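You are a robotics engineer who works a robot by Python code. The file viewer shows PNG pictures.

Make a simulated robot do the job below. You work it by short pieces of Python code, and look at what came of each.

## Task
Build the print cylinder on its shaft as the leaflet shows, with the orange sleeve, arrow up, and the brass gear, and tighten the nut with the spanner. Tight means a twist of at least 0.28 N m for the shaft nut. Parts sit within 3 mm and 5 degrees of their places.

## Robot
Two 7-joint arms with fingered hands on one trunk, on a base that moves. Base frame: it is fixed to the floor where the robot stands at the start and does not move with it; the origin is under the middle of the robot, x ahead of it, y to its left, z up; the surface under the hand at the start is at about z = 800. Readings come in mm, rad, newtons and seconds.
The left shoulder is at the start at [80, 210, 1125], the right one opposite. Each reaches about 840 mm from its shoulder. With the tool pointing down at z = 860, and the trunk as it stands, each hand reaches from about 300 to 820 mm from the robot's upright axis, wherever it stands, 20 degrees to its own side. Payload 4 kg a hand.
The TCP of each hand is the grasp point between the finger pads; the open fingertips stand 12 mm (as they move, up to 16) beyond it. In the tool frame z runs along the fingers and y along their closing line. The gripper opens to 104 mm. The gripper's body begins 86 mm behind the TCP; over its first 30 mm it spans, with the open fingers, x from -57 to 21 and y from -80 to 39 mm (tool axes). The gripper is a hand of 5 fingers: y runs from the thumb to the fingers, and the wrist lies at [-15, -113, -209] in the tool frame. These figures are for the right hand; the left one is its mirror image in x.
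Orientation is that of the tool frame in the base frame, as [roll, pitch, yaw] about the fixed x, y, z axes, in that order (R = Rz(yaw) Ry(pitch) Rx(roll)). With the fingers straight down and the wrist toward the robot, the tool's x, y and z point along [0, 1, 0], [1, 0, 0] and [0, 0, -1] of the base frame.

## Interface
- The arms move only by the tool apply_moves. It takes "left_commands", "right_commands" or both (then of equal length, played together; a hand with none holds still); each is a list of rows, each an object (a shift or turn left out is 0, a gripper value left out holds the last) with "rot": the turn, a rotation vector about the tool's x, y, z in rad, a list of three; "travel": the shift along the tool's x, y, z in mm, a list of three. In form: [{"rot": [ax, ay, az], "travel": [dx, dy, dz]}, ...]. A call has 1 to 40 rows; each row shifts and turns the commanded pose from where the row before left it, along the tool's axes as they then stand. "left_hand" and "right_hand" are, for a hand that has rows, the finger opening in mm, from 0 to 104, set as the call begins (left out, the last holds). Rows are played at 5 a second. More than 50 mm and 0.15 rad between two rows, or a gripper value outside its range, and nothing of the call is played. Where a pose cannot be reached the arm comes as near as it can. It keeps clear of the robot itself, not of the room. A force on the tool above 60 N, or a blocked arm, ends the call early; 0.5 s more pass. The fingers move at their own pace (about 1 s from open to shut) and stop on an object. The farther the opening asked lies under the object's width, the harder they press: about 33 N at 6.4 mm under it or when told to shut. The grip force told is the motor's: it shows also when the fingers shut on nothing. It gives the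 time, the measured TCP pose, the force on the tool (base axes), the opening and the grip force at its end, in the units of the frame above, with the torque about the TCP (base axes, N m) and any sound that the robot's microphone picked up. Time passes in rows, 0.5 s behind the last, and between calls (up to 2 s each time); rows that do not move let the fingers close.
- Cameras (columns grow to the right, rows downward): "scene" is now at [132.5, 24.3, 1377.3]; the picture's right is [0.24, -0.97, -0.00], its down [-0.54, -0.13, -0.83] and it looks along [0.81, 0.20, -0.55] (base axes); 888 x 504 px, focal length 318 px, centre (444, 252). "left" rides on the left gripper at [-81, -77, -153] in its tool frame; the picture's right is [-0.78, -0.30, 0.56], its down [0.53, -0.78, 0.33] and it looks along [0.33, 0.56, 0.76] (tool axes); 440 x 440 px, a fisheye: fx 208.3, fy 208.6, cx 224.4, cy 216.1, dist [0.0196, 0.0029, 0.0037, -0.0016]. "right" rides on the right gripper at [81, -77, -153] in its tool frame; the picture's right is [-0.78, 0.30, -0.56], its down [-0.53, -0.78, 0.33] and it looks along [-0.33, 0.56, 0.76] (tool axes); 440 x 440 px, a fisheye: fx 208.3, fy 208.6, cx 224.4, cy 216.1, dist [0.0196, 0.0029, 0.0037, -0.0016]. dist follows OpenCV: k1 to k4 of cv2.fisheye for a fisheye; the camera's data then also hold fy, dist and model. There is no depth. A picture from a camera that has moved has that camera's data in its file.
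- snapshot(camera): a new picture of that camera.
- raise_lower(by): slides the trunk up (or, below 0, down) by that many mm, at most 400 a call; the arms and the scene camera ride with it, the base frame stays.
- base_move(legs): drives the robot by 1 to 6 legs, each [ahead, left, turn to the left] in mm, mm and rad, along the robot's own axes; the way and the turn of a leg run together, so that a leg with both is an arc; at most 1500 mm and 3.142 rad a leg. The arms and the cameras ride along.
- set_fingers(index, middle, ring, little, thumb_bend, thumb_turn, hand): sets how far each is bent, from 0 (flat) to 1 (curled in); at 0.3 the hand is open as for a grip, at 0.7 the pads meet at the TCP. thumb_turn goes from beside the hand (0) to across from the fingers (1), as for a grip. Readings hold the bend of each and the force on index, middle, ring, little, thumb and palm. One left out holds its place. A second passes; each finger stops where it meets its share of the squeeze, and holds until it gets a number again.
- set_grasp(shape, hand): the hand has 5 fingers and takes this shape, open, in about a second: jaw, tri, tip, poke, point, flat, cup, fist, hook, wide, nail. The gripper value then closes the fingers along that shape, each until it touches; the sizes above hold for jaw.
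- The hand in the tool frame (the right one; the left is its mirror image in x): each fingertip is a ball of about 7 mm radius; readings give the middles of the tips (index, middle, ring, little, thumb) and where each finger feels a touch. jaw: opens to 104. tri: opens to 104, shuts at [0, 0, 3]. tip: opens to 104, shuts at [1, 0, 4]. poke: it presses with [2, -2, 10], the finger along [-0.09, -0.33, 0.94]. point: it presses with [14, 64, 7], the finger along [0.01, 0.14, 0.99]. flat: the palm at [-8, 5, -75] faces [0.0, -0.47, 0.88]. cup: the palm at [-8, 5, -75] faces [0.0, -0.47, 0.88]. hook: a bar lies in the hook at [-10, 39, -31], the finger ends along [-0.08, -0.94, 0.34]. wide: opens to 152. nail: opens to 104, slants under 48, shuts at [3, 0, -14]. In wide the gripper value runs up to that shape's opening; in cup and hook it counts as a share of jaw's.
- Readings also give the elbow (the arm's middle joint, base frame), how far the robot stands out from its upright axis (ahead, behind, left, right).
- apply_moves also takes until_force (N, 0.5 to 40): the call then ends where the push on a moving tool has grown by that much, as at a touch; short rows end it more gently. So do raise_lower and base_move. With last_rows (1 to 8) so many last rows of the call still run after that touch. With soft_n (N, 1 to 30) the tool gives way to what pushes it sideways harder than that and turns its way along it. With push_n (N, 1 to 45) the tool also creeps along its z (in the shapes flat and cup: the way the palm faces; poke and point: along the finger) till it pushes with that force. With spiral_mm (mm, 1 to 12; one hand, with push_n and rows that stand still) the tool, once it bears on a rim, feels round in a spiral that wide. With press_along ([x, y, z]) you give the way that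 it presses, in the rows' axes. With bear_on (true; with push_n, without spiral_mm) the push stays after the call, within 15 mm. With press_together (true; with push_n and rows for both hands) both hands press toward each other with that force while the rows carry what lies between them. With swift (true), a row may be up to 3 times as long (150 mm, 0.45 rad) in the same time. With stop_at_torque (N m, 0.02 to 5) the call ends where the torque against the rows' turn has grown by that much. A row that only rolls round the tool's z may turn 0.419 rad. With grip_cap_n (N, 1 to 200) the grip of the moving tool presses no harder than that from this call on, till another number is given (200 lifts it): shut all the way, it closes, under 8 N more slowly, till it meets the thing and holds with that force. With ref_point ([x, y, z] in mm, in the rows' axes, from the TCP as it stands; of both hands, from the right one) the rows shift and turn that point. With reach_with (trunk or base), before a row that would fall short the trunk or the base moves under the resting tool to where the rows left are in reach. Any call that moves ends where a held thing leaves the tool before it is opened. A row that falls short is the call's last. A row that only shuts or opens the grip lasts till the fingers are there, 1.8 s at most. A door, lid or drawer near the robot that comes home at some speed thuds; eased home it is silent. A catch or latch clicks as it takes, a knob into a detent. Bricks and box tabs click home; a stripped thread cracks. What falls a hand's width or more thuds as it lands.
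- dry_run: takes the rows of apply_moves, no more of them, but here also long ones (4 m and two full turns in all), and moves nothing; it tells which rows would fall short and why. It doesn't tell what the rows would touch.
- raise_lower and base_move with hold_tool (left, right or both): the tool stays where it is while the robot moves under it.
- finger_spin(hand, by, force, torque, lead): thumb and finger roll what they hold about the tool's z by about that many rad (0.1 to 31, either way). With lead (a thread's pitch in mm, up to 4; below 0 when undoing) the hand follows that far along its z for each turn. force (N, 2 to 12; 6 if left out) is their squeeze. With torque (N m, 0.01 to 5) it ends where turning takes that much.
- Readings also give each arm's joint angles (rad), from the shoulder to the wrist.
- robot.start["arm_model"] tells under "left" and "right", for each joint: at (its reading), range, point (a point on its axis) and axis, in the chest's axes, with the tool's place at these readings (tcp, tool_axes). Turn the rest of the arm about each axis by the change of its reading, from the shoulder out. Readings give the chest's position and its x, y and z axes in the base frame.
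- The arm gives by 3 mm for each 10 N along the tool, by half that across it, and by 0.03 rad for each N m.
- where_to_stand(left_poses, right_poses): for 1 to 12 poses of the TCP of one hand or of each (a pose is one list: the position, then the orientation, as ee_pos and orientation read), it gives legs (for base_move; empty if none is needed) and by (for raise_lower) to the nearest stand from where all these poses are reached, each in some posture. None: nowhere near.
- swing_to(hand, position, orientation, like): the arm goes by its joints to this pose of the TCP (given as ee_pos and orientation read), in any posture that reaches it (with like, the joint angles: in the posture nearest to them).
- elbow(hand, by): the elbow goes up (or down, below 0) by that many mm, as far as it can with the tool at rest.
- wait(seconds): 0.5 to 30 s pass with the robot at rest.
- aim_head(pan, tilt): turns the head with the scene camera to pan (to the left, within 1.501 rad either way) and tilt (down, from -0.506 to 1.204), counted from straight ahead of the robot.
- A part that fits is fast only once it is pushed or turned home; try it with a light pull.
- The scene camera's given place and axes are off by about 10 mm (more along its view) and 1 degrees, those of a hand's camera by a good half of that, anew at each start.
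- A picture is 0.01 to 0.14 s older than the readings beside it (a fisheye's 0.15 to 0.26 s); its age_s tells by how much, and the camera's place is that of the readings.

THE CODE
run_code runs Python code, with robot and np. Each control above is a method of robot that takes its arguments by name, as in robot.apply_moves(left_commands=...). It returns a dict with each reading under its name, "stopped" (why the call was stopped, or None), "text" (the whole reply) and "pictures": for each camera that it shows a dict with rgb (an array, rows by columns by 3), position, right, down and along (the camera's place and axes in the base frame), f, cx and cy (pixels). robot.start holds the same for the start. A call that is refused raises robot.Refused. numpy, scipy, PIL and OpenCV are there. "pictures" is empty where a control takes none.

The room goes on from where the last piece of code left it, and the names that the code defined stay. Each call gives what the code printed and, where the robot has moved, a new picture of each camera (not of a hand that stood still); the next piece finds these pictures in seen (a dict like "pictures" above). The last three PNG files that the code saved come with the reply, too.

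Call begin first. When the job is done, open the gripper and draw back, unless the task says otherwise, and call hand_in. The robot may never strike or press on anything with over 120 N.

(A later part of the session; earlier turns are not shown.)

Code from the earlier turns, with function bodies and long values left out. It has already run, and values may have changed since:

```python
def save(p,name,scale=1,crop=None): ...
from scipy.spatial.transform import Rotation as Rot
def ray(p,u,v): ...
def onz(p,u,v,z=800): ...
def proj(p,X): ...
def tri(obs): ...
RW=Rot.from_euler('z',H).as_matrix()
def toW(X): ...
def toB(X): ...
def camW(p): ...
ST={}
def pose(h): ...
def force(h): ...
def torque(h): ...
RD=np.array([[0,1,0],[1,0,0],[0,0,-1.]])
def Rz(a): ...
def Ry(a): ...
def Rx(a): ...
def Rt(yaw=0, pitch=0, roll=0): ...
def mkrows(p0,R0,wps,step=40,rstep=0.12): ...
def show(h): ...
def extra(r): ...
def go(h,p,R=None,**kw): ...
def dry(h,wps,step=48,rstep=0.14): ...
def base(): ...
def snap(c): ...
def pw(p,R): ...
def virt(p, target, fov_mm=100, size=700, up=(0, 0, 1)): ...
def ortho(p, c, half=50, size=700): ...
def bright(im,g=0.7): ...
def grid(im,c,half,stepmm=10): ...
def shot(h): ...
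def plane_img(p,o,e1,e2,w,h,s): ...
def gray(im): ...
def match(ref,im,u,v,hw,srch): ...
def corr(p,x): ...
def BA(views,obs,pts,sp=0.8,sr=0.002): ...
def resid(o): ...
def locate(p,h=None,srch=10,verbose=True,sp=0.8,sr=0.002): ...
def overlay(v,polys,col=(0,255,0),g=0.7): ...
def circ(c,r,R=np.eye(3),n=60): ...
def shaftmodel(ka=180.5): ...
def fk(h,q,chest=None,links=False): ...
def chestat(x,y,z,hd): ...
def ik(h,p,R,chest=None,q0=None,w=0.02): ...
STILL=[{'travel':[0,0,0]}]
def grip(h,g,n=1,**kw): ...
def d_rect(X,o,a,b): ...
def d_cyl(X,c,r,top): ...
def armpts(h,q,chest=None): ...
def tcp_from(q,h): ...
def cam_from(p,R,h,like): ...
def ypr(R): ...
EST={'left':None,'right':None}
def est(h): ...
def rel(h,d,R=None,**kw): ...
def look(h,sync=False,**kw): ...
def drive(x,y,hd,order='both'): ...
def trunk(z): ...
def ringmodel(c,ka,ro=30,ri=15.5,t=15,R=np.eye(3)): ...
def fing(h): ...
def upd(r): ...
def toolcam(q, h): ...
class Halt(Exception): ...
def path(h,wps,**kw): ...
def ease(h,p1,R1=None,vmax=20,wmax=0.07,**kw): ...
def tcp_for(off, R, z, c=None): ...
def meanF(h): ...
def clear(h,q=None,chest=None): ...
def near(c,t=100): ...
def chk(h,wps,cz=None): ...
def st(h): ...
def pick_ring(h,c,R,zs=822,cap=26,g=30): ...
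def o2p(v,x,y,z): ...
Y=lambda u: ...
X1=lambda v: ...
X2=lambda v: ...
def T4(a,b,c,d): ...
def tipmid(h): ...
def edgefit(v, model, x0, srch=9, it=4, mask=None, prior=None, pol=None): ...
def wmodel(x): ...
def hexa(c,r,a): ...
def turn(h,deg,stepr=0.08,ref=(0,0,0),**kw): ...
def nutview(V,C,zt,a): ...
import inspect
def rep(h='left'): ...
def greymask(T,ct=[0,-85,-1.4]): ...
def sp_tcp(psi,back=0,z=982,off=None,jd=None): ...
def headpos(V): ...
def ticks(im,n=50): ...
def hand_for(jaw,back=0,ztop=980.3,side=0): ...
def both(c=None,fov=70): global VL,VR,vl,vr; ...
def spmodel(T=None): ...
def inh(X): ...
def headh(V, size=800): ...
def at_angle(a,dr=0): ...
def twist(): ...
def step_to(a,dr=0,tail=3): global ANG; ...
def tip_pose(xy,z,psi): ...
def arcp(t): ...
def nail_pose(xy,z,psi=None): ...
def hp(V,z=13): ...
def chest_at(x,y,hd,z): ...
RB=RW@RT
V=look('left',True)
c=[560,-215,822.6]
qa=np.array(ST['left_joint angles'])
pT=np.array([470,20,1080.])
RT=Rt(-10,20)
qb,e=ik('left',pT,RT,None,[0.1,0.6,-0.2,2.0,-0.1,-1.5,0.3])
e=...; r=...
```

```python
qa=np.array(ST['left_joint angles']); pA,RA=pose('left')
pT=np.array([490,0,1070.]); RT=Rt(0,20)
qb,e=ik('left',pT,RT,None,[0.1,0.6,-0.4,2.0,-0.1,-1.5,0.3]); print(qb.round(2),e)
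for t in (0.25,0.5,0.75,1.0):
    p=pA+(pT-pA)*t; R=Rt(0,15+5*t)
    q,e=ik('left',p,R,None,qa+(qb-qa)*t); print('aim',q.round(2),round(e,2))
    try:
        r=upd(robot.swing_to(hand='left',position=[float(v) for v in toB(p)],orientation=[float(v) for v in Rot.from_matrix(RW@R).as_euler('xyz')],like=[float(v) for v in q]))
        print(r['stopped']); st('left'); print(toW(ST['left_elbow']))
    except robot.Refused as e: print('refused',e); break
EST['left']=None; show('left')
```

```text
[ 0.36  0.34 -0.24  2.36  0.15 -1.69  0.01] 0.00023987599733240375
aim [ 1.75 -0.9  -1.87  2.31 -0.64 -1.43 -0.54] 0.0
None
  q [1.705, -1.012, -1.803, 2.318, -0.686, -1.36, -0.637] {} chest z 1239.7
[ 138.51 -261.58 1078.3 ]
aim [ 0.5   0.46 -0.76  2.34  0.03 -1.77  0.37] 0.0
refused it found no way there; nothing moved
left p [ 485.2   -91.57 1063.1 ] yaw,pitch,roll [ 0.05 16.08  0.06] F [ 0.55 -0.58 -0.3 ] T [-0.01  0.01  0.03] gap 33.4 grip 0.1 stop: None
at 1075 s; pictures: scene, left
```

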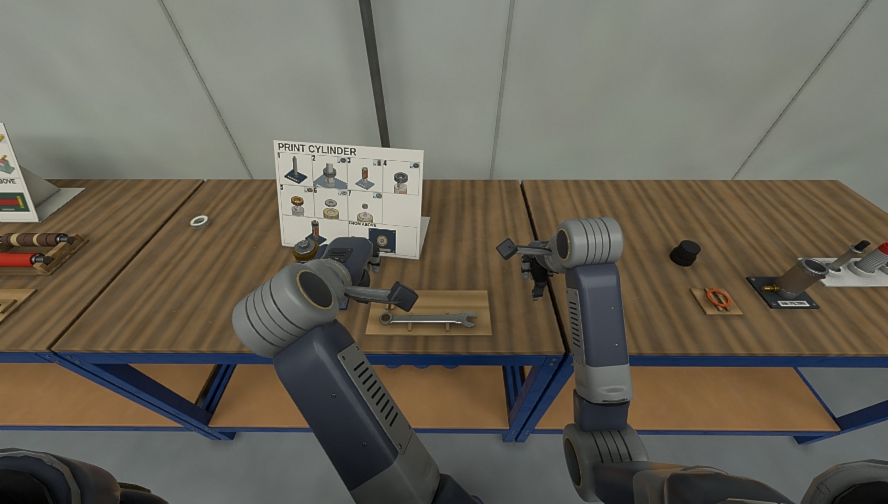

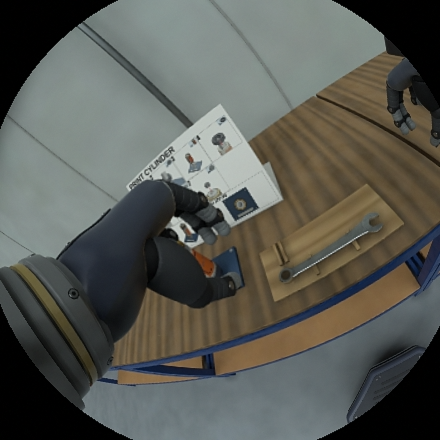

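```python
r=path('left',[([545,-170,950],Rt(0.7)),([563.3,-187,850],Rt(0.7))],step=25,tail=2,quiet=True); st('left')
V=look('left',True)
chk('left',[([563.3,-187,824],Rt(0.7)),([566,-187,833],Rt(0,25)),([567,-187,833],Rt(0,45)),([567,-187,833],Rt(0,52)),([520,-170,875],Rt(0,52))])
rows=[{'travel':[0,0,18]}]+[{'rot':(Rot.from_matrix(Rt(0,0).T@Rt(0,13)).as_rotvec()).tolist()}]*4
print(robot.dry_run(left_commands=rows)['text'][:600])
```

```text
q [1.791, -0.838, -1.648, 1.534, -0.731, -0.96, -0.164] {'tray': (96, 'hand')} chest z 1239.5
locate n 19 med 0.02 d [-0.53  0.58 -0.62 -0.02 -0.05 -0.03]
  true tcp [ 563.2  -186.37  851.04] [ 0.68  0.14 -0.13] | est [ 563.3 -187.   850. ] [ 0.7 -0.   0. ]
[ 563. -187.  824.] 0.0 [ 1.8  -0.8  -1.62  1.46 -0.71 -0.89 -0.14] {'bench': (95, 'hand'), 'tray': (68, 'hand')}
[ 566 -187  833] 0.0 [ 1.41 -0.62 -1.36  1.55 -0.61 -0.35 -0.01] {'bench': (79, 'hand'), 'tray': (61, 'hand')}
[ 567 -187  833] 0.0 [ 1.29 -0.62 -1.13  1.4  -0.55  0.25 -0.04] {'bench': (50, 'hand'), 'tray': (49, 'hand')}
[ 567 -187  833] 0.0 [ 1.29 -0.59 -1.1   1.3  -0.53  0.46 -0.06] {'bench': (39, 'hand'), 'tray': (46, 'hand')}
[ 520 -170  875] 0.0 [ 0.98 -0.67 -0.88  1.59 -0.56  0.37  0.01] {}
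every row is in reach
left fingertips at the last pose, as now bent (base frame): [[1026.0, 251.0, 849.0], [1038.0, 264.0, 849.0], [1000.0, 320.0, 860.0], [1003.0, 333.0, 863.0], [1008.0, 279.0, 809.0]]
at 1078 s; pictures: scene, left
```

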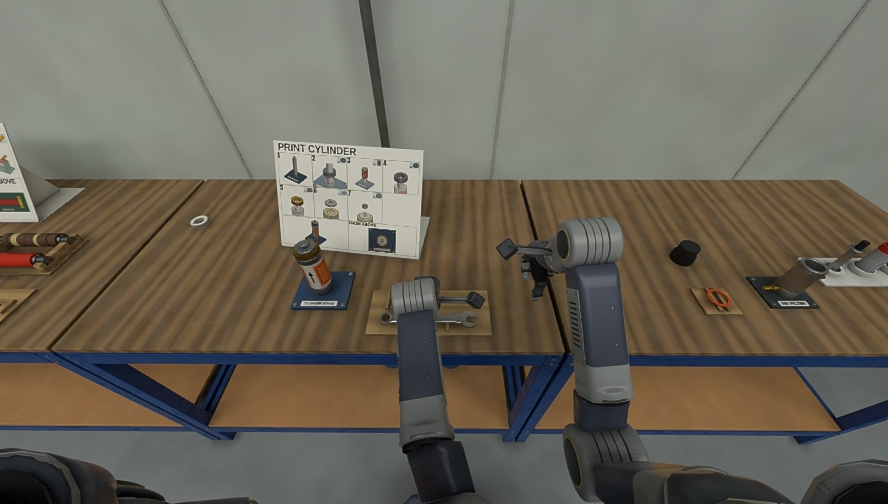

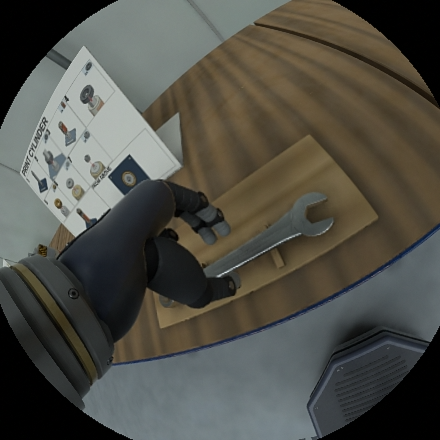

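```python
EST['right']=None
r=path('right',[([590,-360,915],Rt(0.7,-20)),([603,-310,885],Rt(0.7,-34))],step=25,rstep=0.1,hand=24,tail=2); st('right')
R=Rt(0.7)
r=go('left',[563.8,-187.3,823.7],R,step=6,tail=2,quiet=True)
V=look('left',True)
r=go('left',[563.8,-187.3,823.8],R,step=6,tail=1,quiet=True)
r=grip('left',0,10,grip_cap_n=6); rep()
r=grip('left',0,3,grip_cap_n=9); rep()
r=rel('left',[0,0,6],step=2,tail=2,quiet=True); rep()
V=look('left',True)
c=[560,-225,828.6]
save(grid(bright(ortho(V,c,85,900),0.7),c,85,10),'a.png')
```

```text
right p [ 603.47 -310.43  885.3 ] yaw,pitch,roll [  0.87 -33.67  -0.21] F [-0.64 -0.19 -0.3 ] T [ 0.    0.   -0.02] gap 23.4 grip 0.0 stop: None
   > left_mean force: [-0.17, 0.21, 0.02]
   > right_mean force: [0.03, 0.11, 0.17]
   > right joints allow a turn about the tool's z of: [1.047, -1.222]
  q [-0.138, 0.904, -0.154, 0.899, 0.105, -1.738, 0.244] {} chest z 1239.5
locate n 21 med 0.03 d [-1.18 -0.25 -0.51  0.01 -0.04  0.01]
  true tcp [ 562.99 -186.62  823.01] [ 0.63  0.2  -0.17] | est [ 563.8 -187.3  823.7] [ 0.7 -0.   0. ]
t 1084.9 gap 12.9 grip 6.1 F [0.21 0.07 0.33] T [ 0.01 -0.    0.04] p [ 563.66 -188.13  823.9 ]
  forces [4.6, 2.3, 0.0, 0.0, 6.7, 0.1] tips [[-9.1, 12.9, 4.3], [9.0, 13.6, 3.7], [-0.4, -17.8, 2.5]] touch [[-8.6, 8.8, 5.2], [9.6, 9.3, 3.5], None, None, [0.4, -10.9, 3.1]]
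t 1085.6 gap 12.8 grip 8.9 F [0.02 0.31 0.28] T [-0.02  0.02  0.04] p [ 563.59 -188.34  823.8 ]
  forces [6.3, 3.2, 0.1, 0.1, 9.3, 0.1] tips [[-8.9, 12.9, 4.1], [9.0, 13.6, 3.7], [-0.4, -17.8, 2.5]] touch [[-8.1, 8.3, 4.3], [9.3, 9.6, 3.9], None, None, [-0.5, -11.0, 2.5]]
t 1086.7 gap 12.8 grip 8.7 F [ 0.04  0.15 -1.99] T [-0.03  0.   -0.05] p [ 563.76 -189.41  827.9 ]
  forces [5.9, 3.2, 0.0, 0.0, 9.1, 0.1] tips [[-8.9, 12.9, 4.1], [9.0, 13.6, 3.7], [-0.4, -17.8, 2.5]] touch [[-8.5, 8.9, 3.9], [8.6, 9.3, 3.7], None, None, [-0.3, -10.5, 3.9]]
locate n 21 med 0.03 d [ 0.74  0.64 -0.28 -0.02 -0.    0.06]
  true tcp [ 563.37 -188.39  828.65] [ 0.67 -0.47  0.37] | est [ 563.8 -187.3  829.8] [ 0.7 -0.   0. ]
at 1087 s; pictures: scene, right, left, a.png
```

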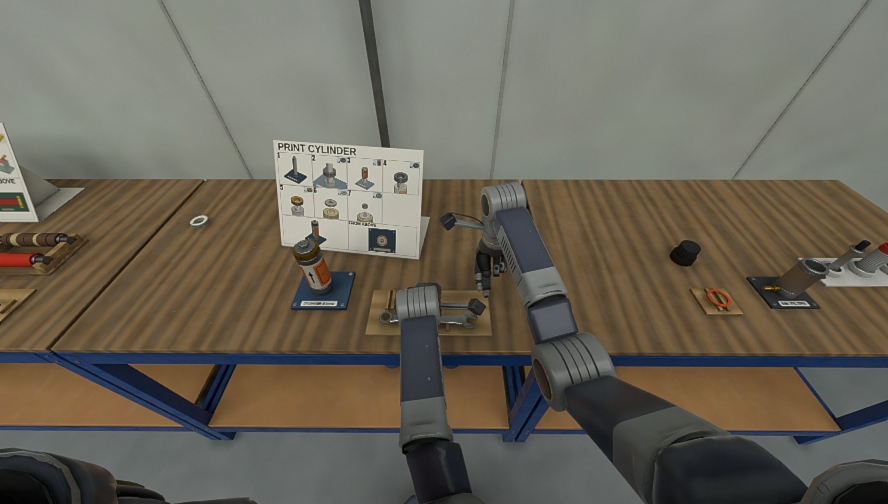

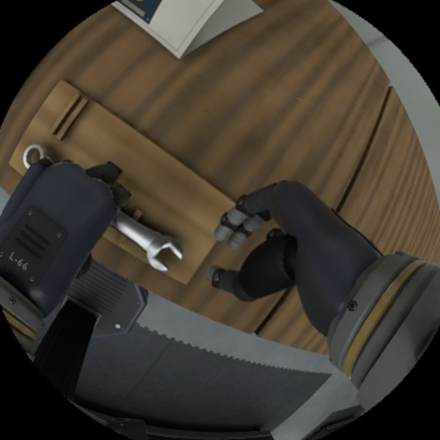

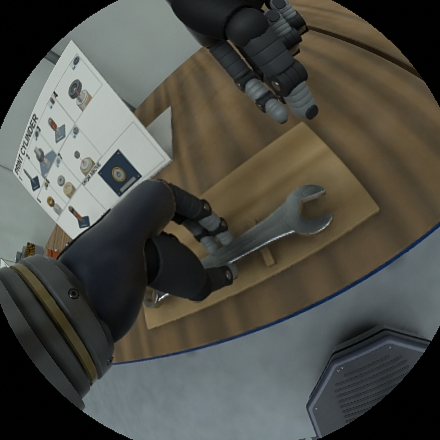

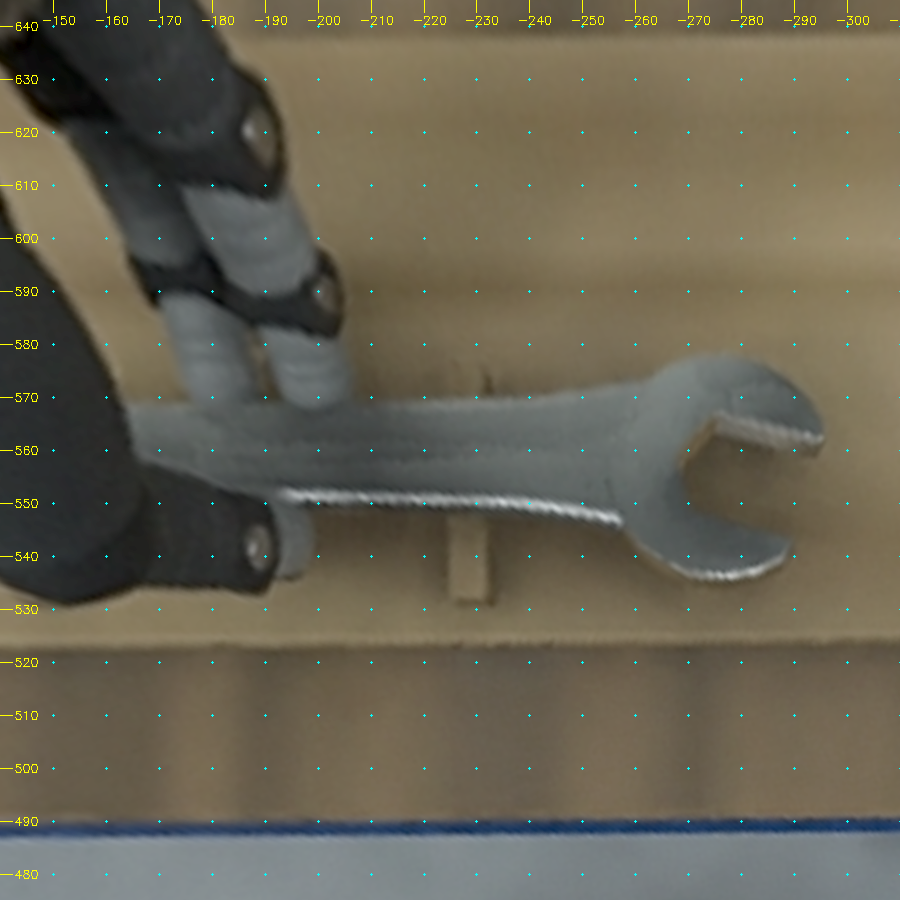

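```python
AXH=np.array([-1,0,-3.7])
def lpose(ax,pitch,yaw=1.5):
    R=Rt(yaw,pitch); return np.array(ax,float)-R@RD.T@AXH, R
n=14; s=(1-np.cos(np.pi*np.arange(1,n+1)/n))/2
wps=[lpose([562.4+3.6*t,-188.3,825+9*min(1,t*1.3+0.1)],52*t) for t in s]
try:
    r=path('left',wps,step=10,quiet=True,tail=2)
except Halt as e: print('HALT',e)
rep(); st('left')
VL=look('left',True); VR=look('right')
vl=virt(VL,[566,-240,834],130,900,up=(0,0,1)); vr=virt(VR,[566,-240,834],130,900,up=(1,0,0))
save(ticks(bright(vl['rgb'],0.7)),'a.png'); save(ticks(bright(vr['rgb'],0.7)),'b.png')
```

```text
t 1090.0 gap 13.5 grip 9.1 F [-0.16 -0.45 -1.57] T [-0.01 -0.01  0.  ] p [ 564.95 -187.6   836.3 ]
  forces [6.4, 2.7, 0.0, 0.0, 10.4, 0.1] tips [[-7.8, 12.1, 3.7], [9.0, 13.6, 3.7], [0.5, -17.4, 2.9]] touch [[-7.9, 7.8, 5.0], [10.5, 7.2, 3.4], None, None, [0.7, -12.8, 2.4]]
  q [1.374, -0.728, -1.012, 1.319, -0.801, 0.546, 0.068] {'bench': (46, 'hand'), 'tray': (53, 'hand')} chest z 1238.7
locate: too few 3
  true tcp [ 566.1  -187.54  838.68] [ 1.66 52.17 -0.22] | est [ 563.7  -188.36  837.07] [ 1.5 52.   0. ]
locate: too few 0
  true tcp [ 604.22 -308.85  885.15] [  0.82 -33.69  -0.18] | est [ 603. -310.  885.] [  0.7 -34.    0. ]
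at 1090 s; pictures: scene, left, a.png, b.png
```

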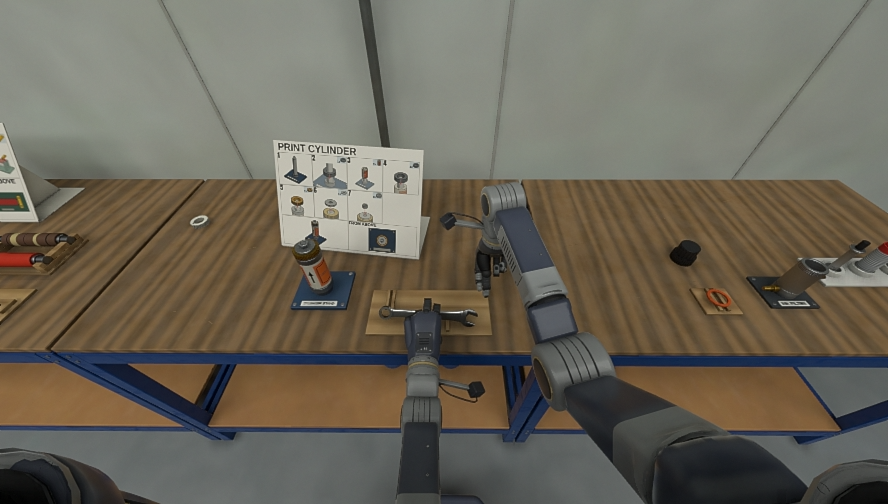

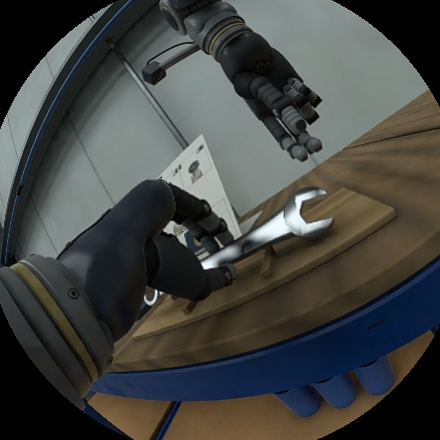

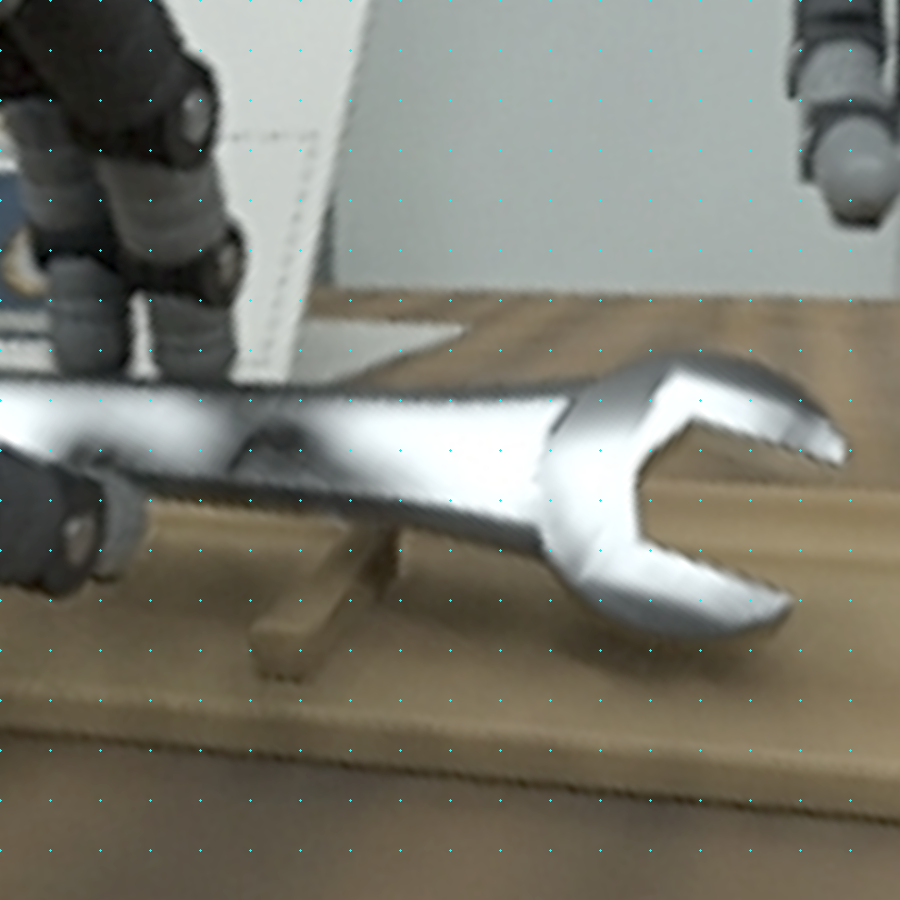

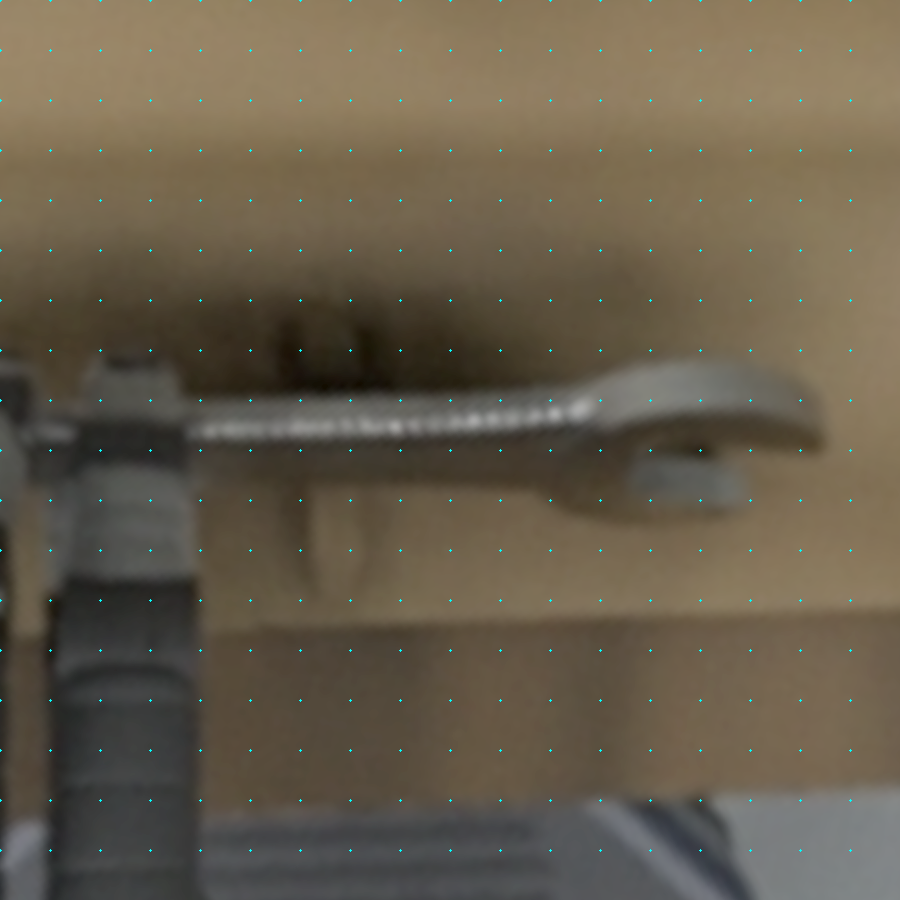

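```python
P=[tri([(vl,*a),(vr,*b)]) for a,b in (((845,455),(822,445)),((793,600),(748,508)),((578,388),(597,420)),((542,550),(545,487)))]
for X,e in P: print(X,e)
d=P[0][0]-P[1][0]; print('roll by tips',np.degrees(np.arctan2(d[2],d[0])))
d=P[2][0]-P[3][0]; print('roll by neck',np.degrees(np.arctan2(d[2],d[0])),(P[2][0]+P[3][0])/2)
print(ST['right_fingertips'])
```

```text
[ 566.16 -294.38  835.85] [array([-1. ,  0.3]), array([1. , 0.1])]
[ 552.07 -288.02  819.68] [array([ 0.2, -0. ]), array([-0.1, -0. ])]
[ 572.06 -258.72  842.89] [array([ 7.7, -0.9]), array([-8. ,  0.9])]
[ 556.97 -255.17  822.69] [array([ 2. , -0.1]), array([-1.8,  0.3])]
roll by tips 48.91551703060909
roll by neck 53.23763567125653 [ 564.51 -256.95  832.79]
[[9.4, 18.4, 4.1], [-9.3, 18.7, 4.4], [-24.9, -7.4, -54.8], [-35.9, -7.8, -62.6], [0.1, -20.4, 3.1]]
at 1090 s; pictures: none, as the robot has not moved
```

```python
PCH=np.array([-0.8,0,-3.8])
def rpose(c,pitch,back=0,yaw=0.3):
    R=Rt(yaw,pitch); return np.array(c,float)-R@RD.T@PCH-back*R[:,2], R
EST['right']=VR['T']
PC=np.array([568.3,-249,833.3])
r=path('right',[rpose(PC+[0,-25,0],-36,48),rpose(PC,-36,36)],step=20,quiet=True)
r=path('right',[rpose(PC,-36,0)],step=5,until_force=3,tail=1,quiet=True); rep('right'); rep('left'); print(r['stopped'])
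VL=look('left'); VR=look('right')
vl=virt(VL,[566,-240,834],130,900,up=(0,0,1)); vr=virt(VR,[566,-240,834],130,900,up=(1,0,0))
save(ticks(bright(vl['rgb'],0.7)),'a.png'); save(ticks(bright(vr['rgb'],0.6)),'b.png')
```

```text
t 1093.8 gap 23.4 grip 0.0 F [ 0.05  0.43 -0.3 ] T [ 0.01 -0.04 -0.02] p [ 570.44 -249.54  837.1 ]
  forces [0.1, 0.1, 0.0, 0.1, 0.1, 0.0] tips [[9.4, 18.4, 4.1], [-9.3, 18.7, 4.4], [0.1, -20.4, 3.1]] touch None
t 1093.8 gap 13.6 grip 8.9 F [-0.16 -0.45 -1.57] T [-0.03  0.   -0.01] p [ 564.97 -187.18  836.3 ]
  forces [5.7, 2.7, 0.1, 0.0, 9.6, 0.1] tips [[-9.4, 13.2, 4.4], [9.0, 13.6, 3.7], [-0.1, -16.7, 3.1]] touch [[-9.0, 8.0, 4.2], [8.6, 8.5, 4.4], None, None, [-0.8, -12.3, 3.9]]
None
locate: too few 3
  true tcp [ 566.13 -187.04  838.77] [ 1.64 52.14 -0.23] | est [ 563.7  -188.36  837.07] [ 1.5 52.   0. ]
locate: too few 0
  true tcp [ 570.73 -250.21  836.82] [  0.01 -35.92  -0.12] | est [ 571.18 -248.98  835.9 ] [  0.3 -36.   -0. ]
at 1094 s; pictures: scene, right, a.png, b.png
```

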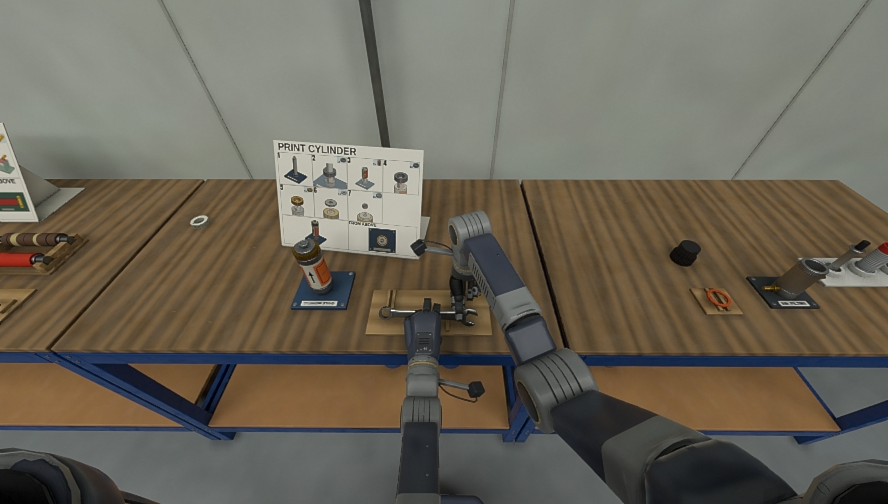

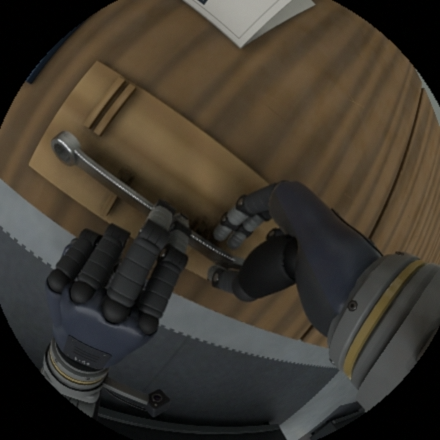

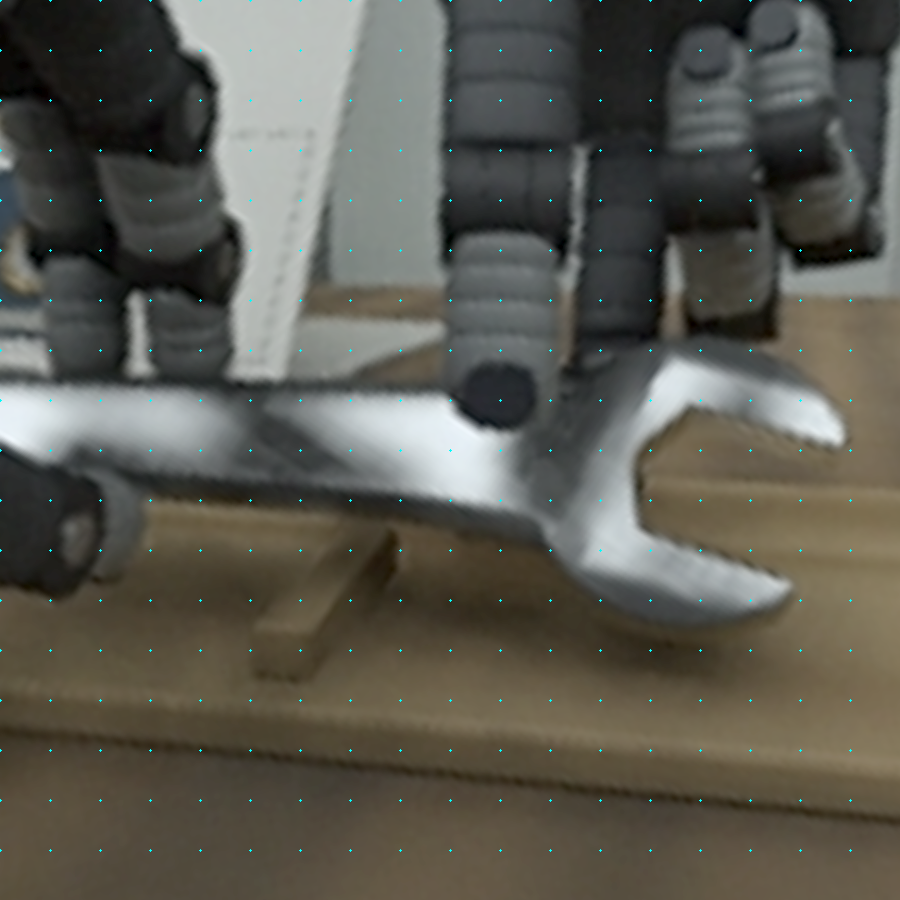

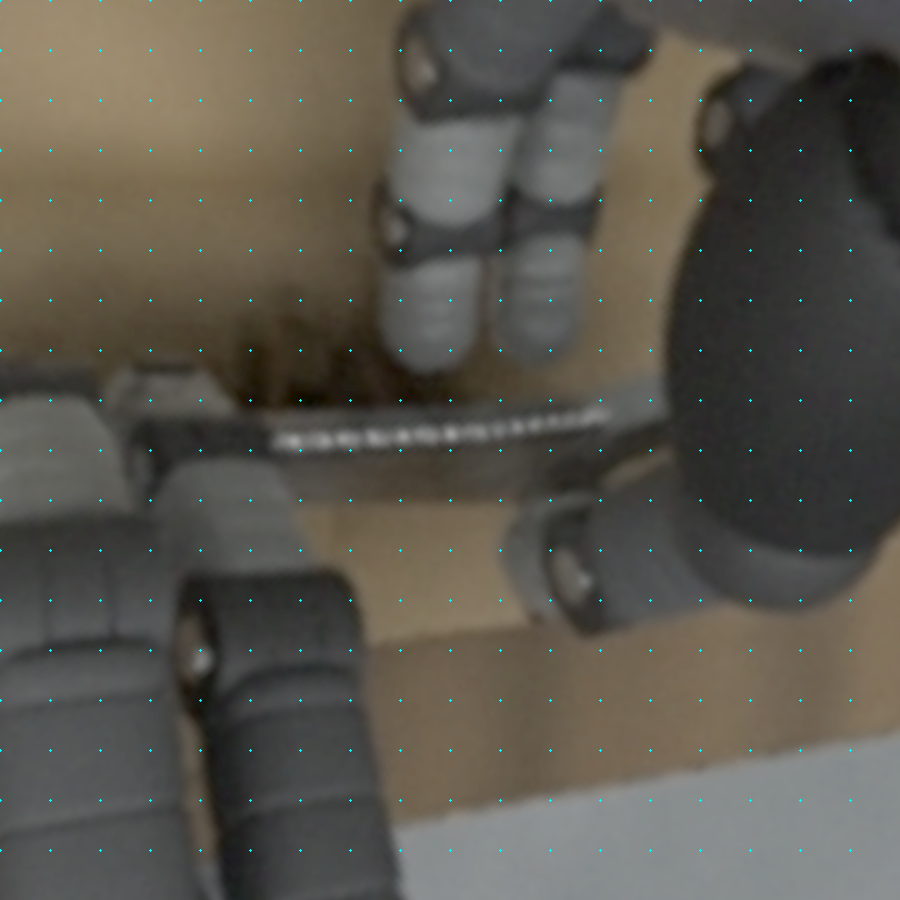

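```python
r=upd(robot.apply_moves(right_commands=[{'travel':[0,0,1.5]}]+STILL))
r=grip('right',0,9,grip_cap_n=6); rep('right'); rep('left')
r=grip('right',0,3,grip_cap_n=12); rep('right'); rep('left')
VL=look('left'); vl=virt(VL,[566,-240,834],130,900,up=(0,0,1)); save(ticks(bright(vl['rgb'],0.7)),'a.png')
```

```text
t 1096.9 gap 2.2 grip 6.0 F [-0.06  0.16  0.1 ] T [ 0.02 -0.05 -0.02] p [ 569.65 -249.73  835.8 ]
  forces [1.7, 4.2, 0.1, 0.1, 6.2, 0.0] tips [[8.0, 6.1, 4.3], [-9.2, 5.7, 3.7], [0.3, -11.0, 2.8]] touch [[9.3, 1.3, 4.5], [-8.7, 0.7, 4.2], None, None, [-0.9, -6.0, 3.4]]
t 1096.9 gap 13.6 grip 8.9 F [ 0.1  -0.17 -1.74] T [ 0.02  0.03 -0.03] p [ 565.04 -187.25  836.3 ]
  forces [5.7, 2.8, 0.1, 0.0, 9.8, 0.0] tips [[-8.7, 12.3, 3.8], [9.0, 13.6, 3.7], [-0.1, -16.7, 3.1]] touch [[-8.0, 7.8, 3.5], [9.4, 8.7, 3.6], None, None, [0.3, -12.2, 3.1]]
t 1097.6 gap 1.5 grip 12.2 F [-0.07  0.12  0.17] T [-0.02 -0.02  0.05] p [ 569.65 -249.87  835.7 ]
  forces [3.6, 7.5, 0.0, 0.1, 11.9, 0.0] tips [[8.9, 5.7, 3.4], [-9.2, 5.7, 3.7], [0.2, -9.1, 3.0]] touch [[8.6, 0.2, 2.7], [-8.0, 1.2, 4.1], None, None, [0.1, -5.1, 3.1]]
t 1097.6 gap 13.6 grip 9.1 F [-0.07 -0.52 -1.48] T [-0.   -0.03  0.01] p [ 565.11 -187.18  836.3 ]
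  forces [5.7, 2.7, 0.1, 0.0, 9.7, 0.0] tips [[-8.7, 12.3, 3.8], [9.0, 13.6, 3.7], [-0.1, -16.7, 3.1]] touch [[-7.7, 7.8, 4.4], [8.9, 8.4, 3.8], None, None, [-0.3, -11.8, 2.7]]
locate: too few 3
  true tcp [ 566.2  -187.13  838.79] [ 1.63 52.14 -0.22] | est [ 563.7  -188.36  837.07] [ 1.5 52.   0. ]
at 1098 s; pictures: scene, right, a.png
```

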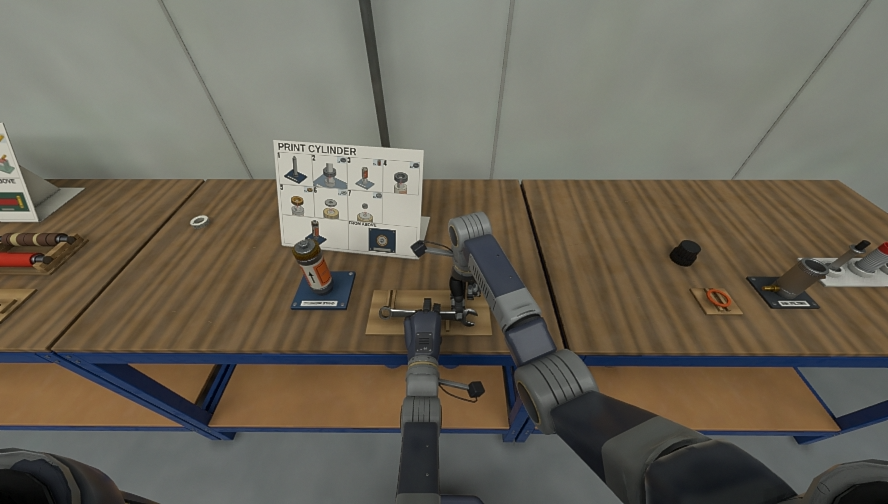

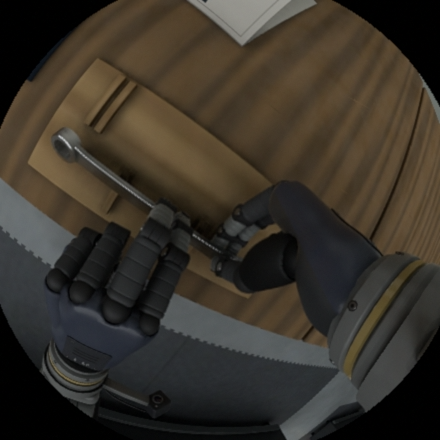

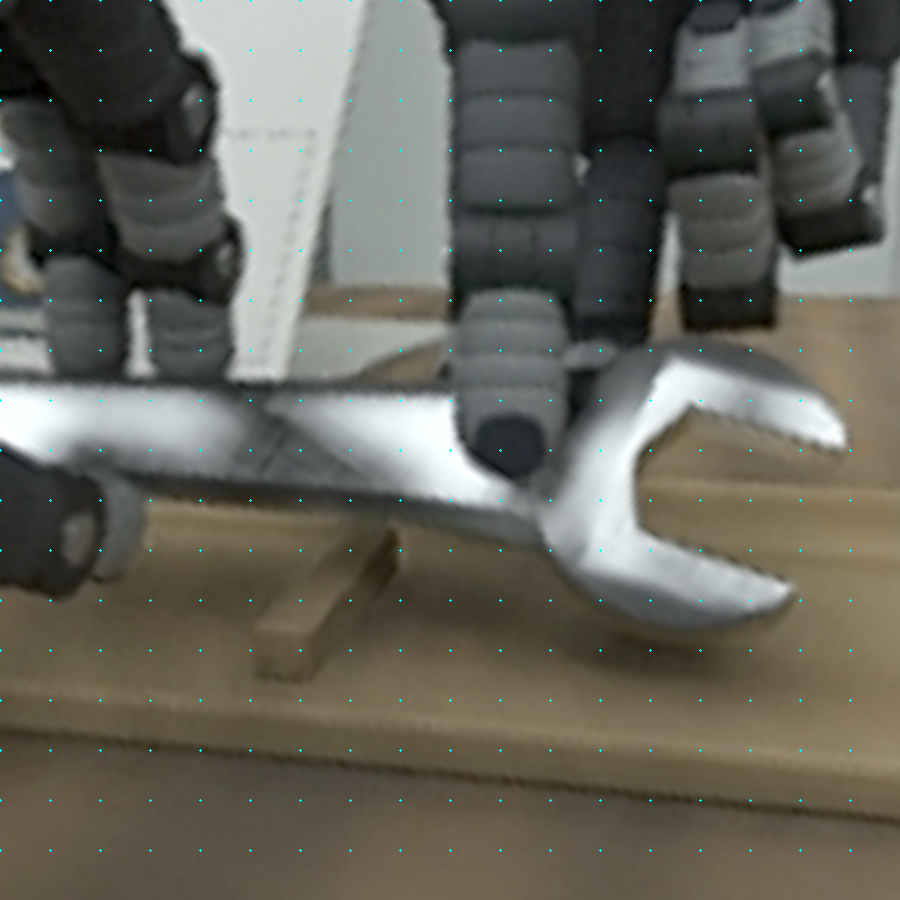

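```python
r=grip('right',0,3,grip_cap_n=18); rep('right')
r=grip('left',22,4); rep('left'); rep('right')
r=upd(robot.apply_moves(left_commands=[{'travel':[0,1,-5]},{'travel':[0,1,-8]},{'travel':[0,2,-12]},{'travel':[0,3,-15]}]+STILL,grip_cap_n=200)); rep('left'); rep('right'); print(r['stopped'])
EST['left']=None
VL=look('left'); VR=look('right')
vl=virt(VL,[566,-220,830],190,900,up=(0,0,1)); save(ticks(bright(vl['rgb'],0.7)),'a.png')
vr=virt(VR,[566,-180,830],220,900,up=(1,0,0)); save(ticks(bright(vr['rgb'],0.6)),'b.png')
```

```text
t 1098.3 gap 1.1 grip 18.2 F [-0.35 -0.1   0.11] T [-0.02  0.02  0.04] p [ 569.64 -250.01  835.7 ]
  forces [6.1, 11.8, 0.1, 0.1, 18.2, 0.1] tips [[8.9, 5.7, 3.4], [-6.4, 6.4, 3.2], [0.6, -8.9, 2.8]] touch [[9.2, 1.5, 2.9], [-7.0, 2.2, 3.2], None, None, [0.1, -4.9, 2.7]]
t 1100.0 gap 20.1 grip 0.0 F [ 0.08  0.05 -0.48] T [-0.04 -0.01  0.05] p [ 565.22 -188.18  837.9 ]
  forces [0.0, 0.0, 0.1, 0.0, 0.0, 0.0] tips [[-8.2, 18.4, 3.7], [8.8, 17.6, 4.7], [-0.3, -19.4, 2.2]] touch None
t 1100.0 gap 1.1 grip 18.1 F [-0.11 -0.16  0.14] T [ 0.04 -0.02  0.02] p [ 569.65 -249.73  835.6 ]
  forces [6.8, 9.8, 0.1, 0.0, 16.0, 0.0] tips [[7.9, 6.4, 4.0], [-10.0, 5.8, 4.3], [-0.4, -10.2, 3.4]] touch [[6.8, 2.0, 3.9], [-9.9, 0.7, 4.0], None, None, [-2.0, -4.9, 2.4]]
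t 1102.2 gap 20.4 grip 0.0 F [ 0.08  0.05 -0.48] T [ 0.03  0.06 -0.04] p [ 537.16 -189.56  867.7 ]
  forces [0.0, 0.1, 0.0, 0.0, 0.1, 0.0] tips [[-8.2, 18.4, 3.7], [8.8, 17.6, 4.7], [-0.3, -19.4, 2.2]] touch None
t 1102.2 gap 1.1 grip 18.1 F [-0.11 -0.16  0.14] T [-0.04 -0.01 -0.03] p [ 569.65 -249.87  835.6 ]
  forces [8.2, 9.6, 0.0, 0.0, 17.6, 0.1] tips [[9.3, 6.8, 4.2], [-10.5, 5.0, 4.3], [-0.4, -10.2, 3.4]] touch [[9.4, 2.2, 4.1], [-9.7, 0.9, 4.0], None, None, [-0.8, -4.3, 2.9]]
None
locate n 4 med 0.03 d [-0.08  0.46  0.24 -0.11 -0.04 -0.09]
  true tcp [ 537.48 -189.32  867.6 ] [ 1.93 52.13 -0.36] | est [ 537.16 -189.56  867.7 ] [ 1.84 52.23 -0.28]
locate: too few 0
  true tcp [ 569.17 -251.67  835.84] [ -0.08 -36.07  -0.16] | est [ 571.18 -248.98  835.9 ] [  0.3 -36.   -0. ]
at 1102 s; pictures: scene, left, a.png, b.png
```

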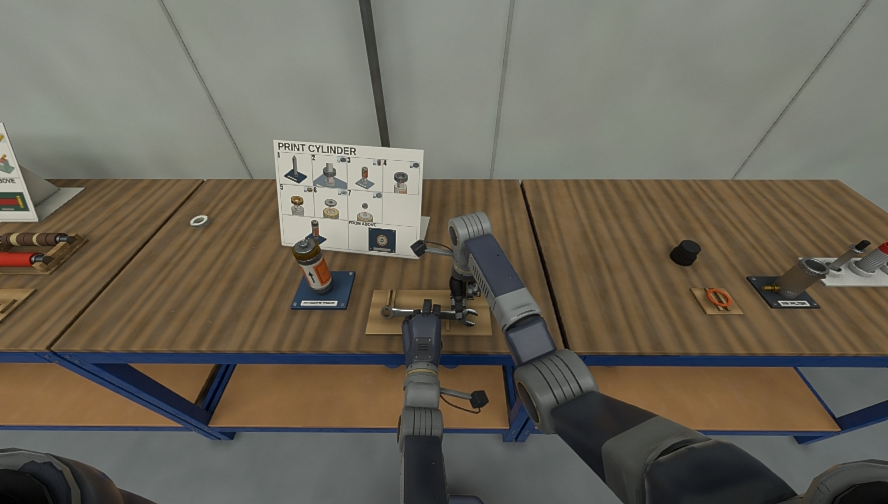

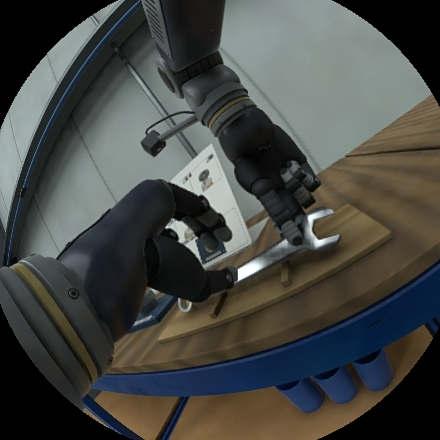

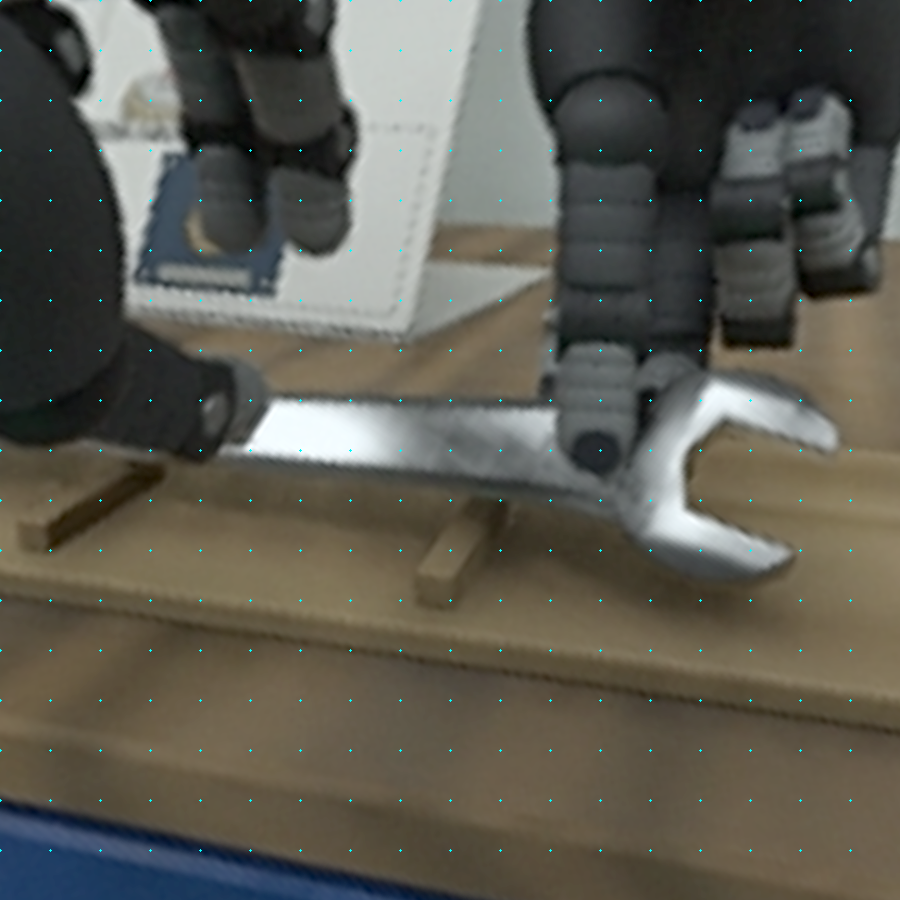

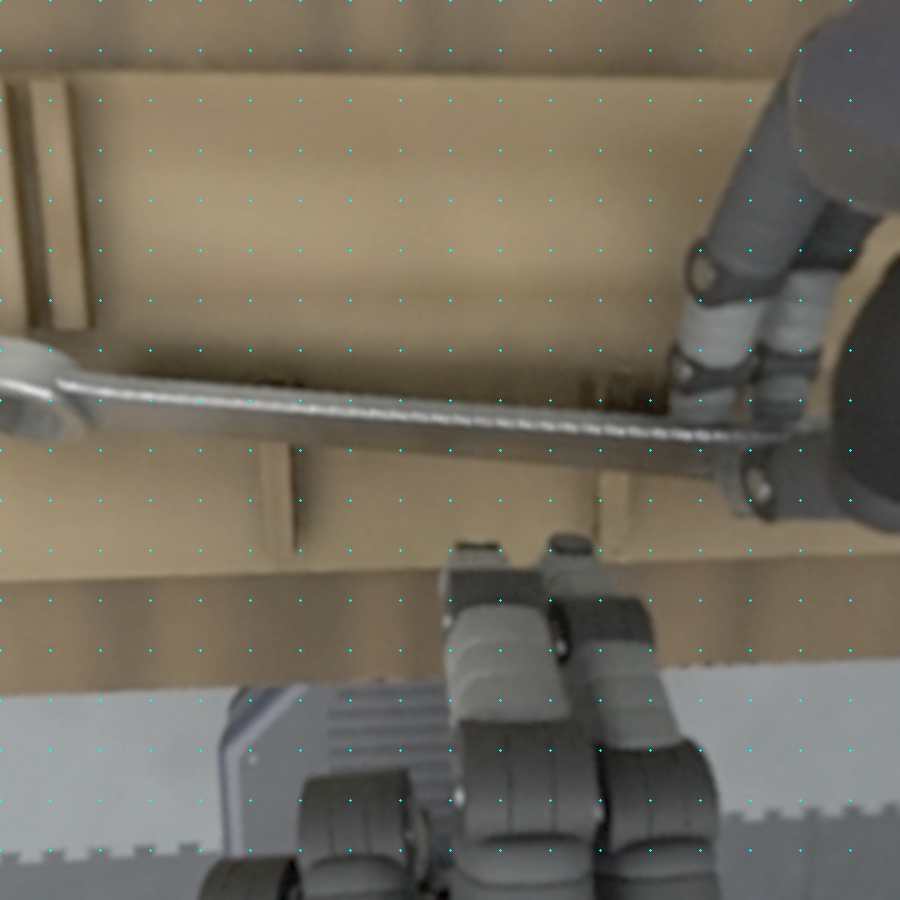

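```python
r=path('left',[([500,-160,910],Rt(0,48)),([480,-40,1000],Rt(0,35))],step=25,rstep=0.1,quiet=True); st('left')
EST['right']=None
p,R=est('right'); c0_=p+R@RD.T@PCH; print(c0_)
n=16; s=(1-np.cos(np.pi*np.arange(1,n+1)/n))/2
def zc(ph): return np.interp(ph,[-36,-15,0,15,30,40],[c0_[2],833.5,833.5,833,831.5,830])
wps=[rpose([c0_[0]-1.5*t,c0_[1],zc(-36+66*t)],-36+66*t) for t in s]
chk('right',[wps[5],wps[10],wps[-1]])
try:
    r=path('right',wps,step=10,quiet=True,tail=2)
except Halt as e: print('HALT',e)
rep('right'); st('right')
VR=look('right',True); VL=look('left')
vr=virt(VR,[566,-180,825],230,1000,up=(0,0,1)); save(bright(vr['rgb'],0.7),'b.png')
vl=virt(VL,[566,-200,825],230,1000,up=(0,0,1)); save(bright(vl['rgb'],0.7),'a.png')
```

```text
q [1.492, -0.991, -0.92, 2.347, -2.707, 0.942, 1.833] {} chest z 1239.2
[ 566.63 -249.73  833.  ]
[ 568. -250.  837.] 0.0 [-0.26  0.55 -0.21  1.28 -0.05 -1.49  0.45] {'tray': (85, 'hand')}
[ 565. -250.  837.] 0.0 [-0.29  0.17 -0.28  1.57 -0.5  -0.98  0.7 ] {'bench': (95, 'hand'), 'tray': (71, 'hand')}
[ 564. -250.  835.] 0.0 [-0.31  0.03 -0.3   1.55 -0.92 -0.72  1.06] {'bench': (74, 'hand'), 'tray': (61, 'hand')}
t 1109.8 gap 0.5 grip 18.2 F [-0.63 -0.28  1.06] T [-0.04 -0.02  0.  ] p [ 564.19 -250.05  836.  ]
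  forces [5.9, 11.9, 0.1, 0.0, 18.3, 0.0] tips [[8.8, 5.0, 2.8], [-9.8, 5.0, 3.4], [-1.0, -11.6, 2.8]] touch [[8.6, 0.0, 3.4], [-8.8, 1.1, 2.6], None, None, [-2.0, -5.3, 3.2]]
  q [-0.281, 0.026, -0.328, 1.555, -0.909, -0.717, 1.042] {'bench': (76, 'hand'), 'tray': (63, 'hand')} chest z 1238.5
locate n 19 med 0.04 d [ 0.65  1.44 -0.91  0.04 -0.03 -0.02]
  true tcp [ 564.45 -250.76  835.97] [ 0.61 29.76  0.02] | est [ 563.92 -249.73  835.19] [ 0.3 30.  -0. ]
locate n 13 med 0.05 d [ 0.19  0.19 -0.2  -0.05  0.02 -0.02]
  true tcp [481.19 -39.1  999.16] [-0.45 34.98  0.33] | est [ 480.  -40. 1000.] [ 0. 35.  0.]
at 1110 s; pictures: scene, right, left, b.png, a.png
```

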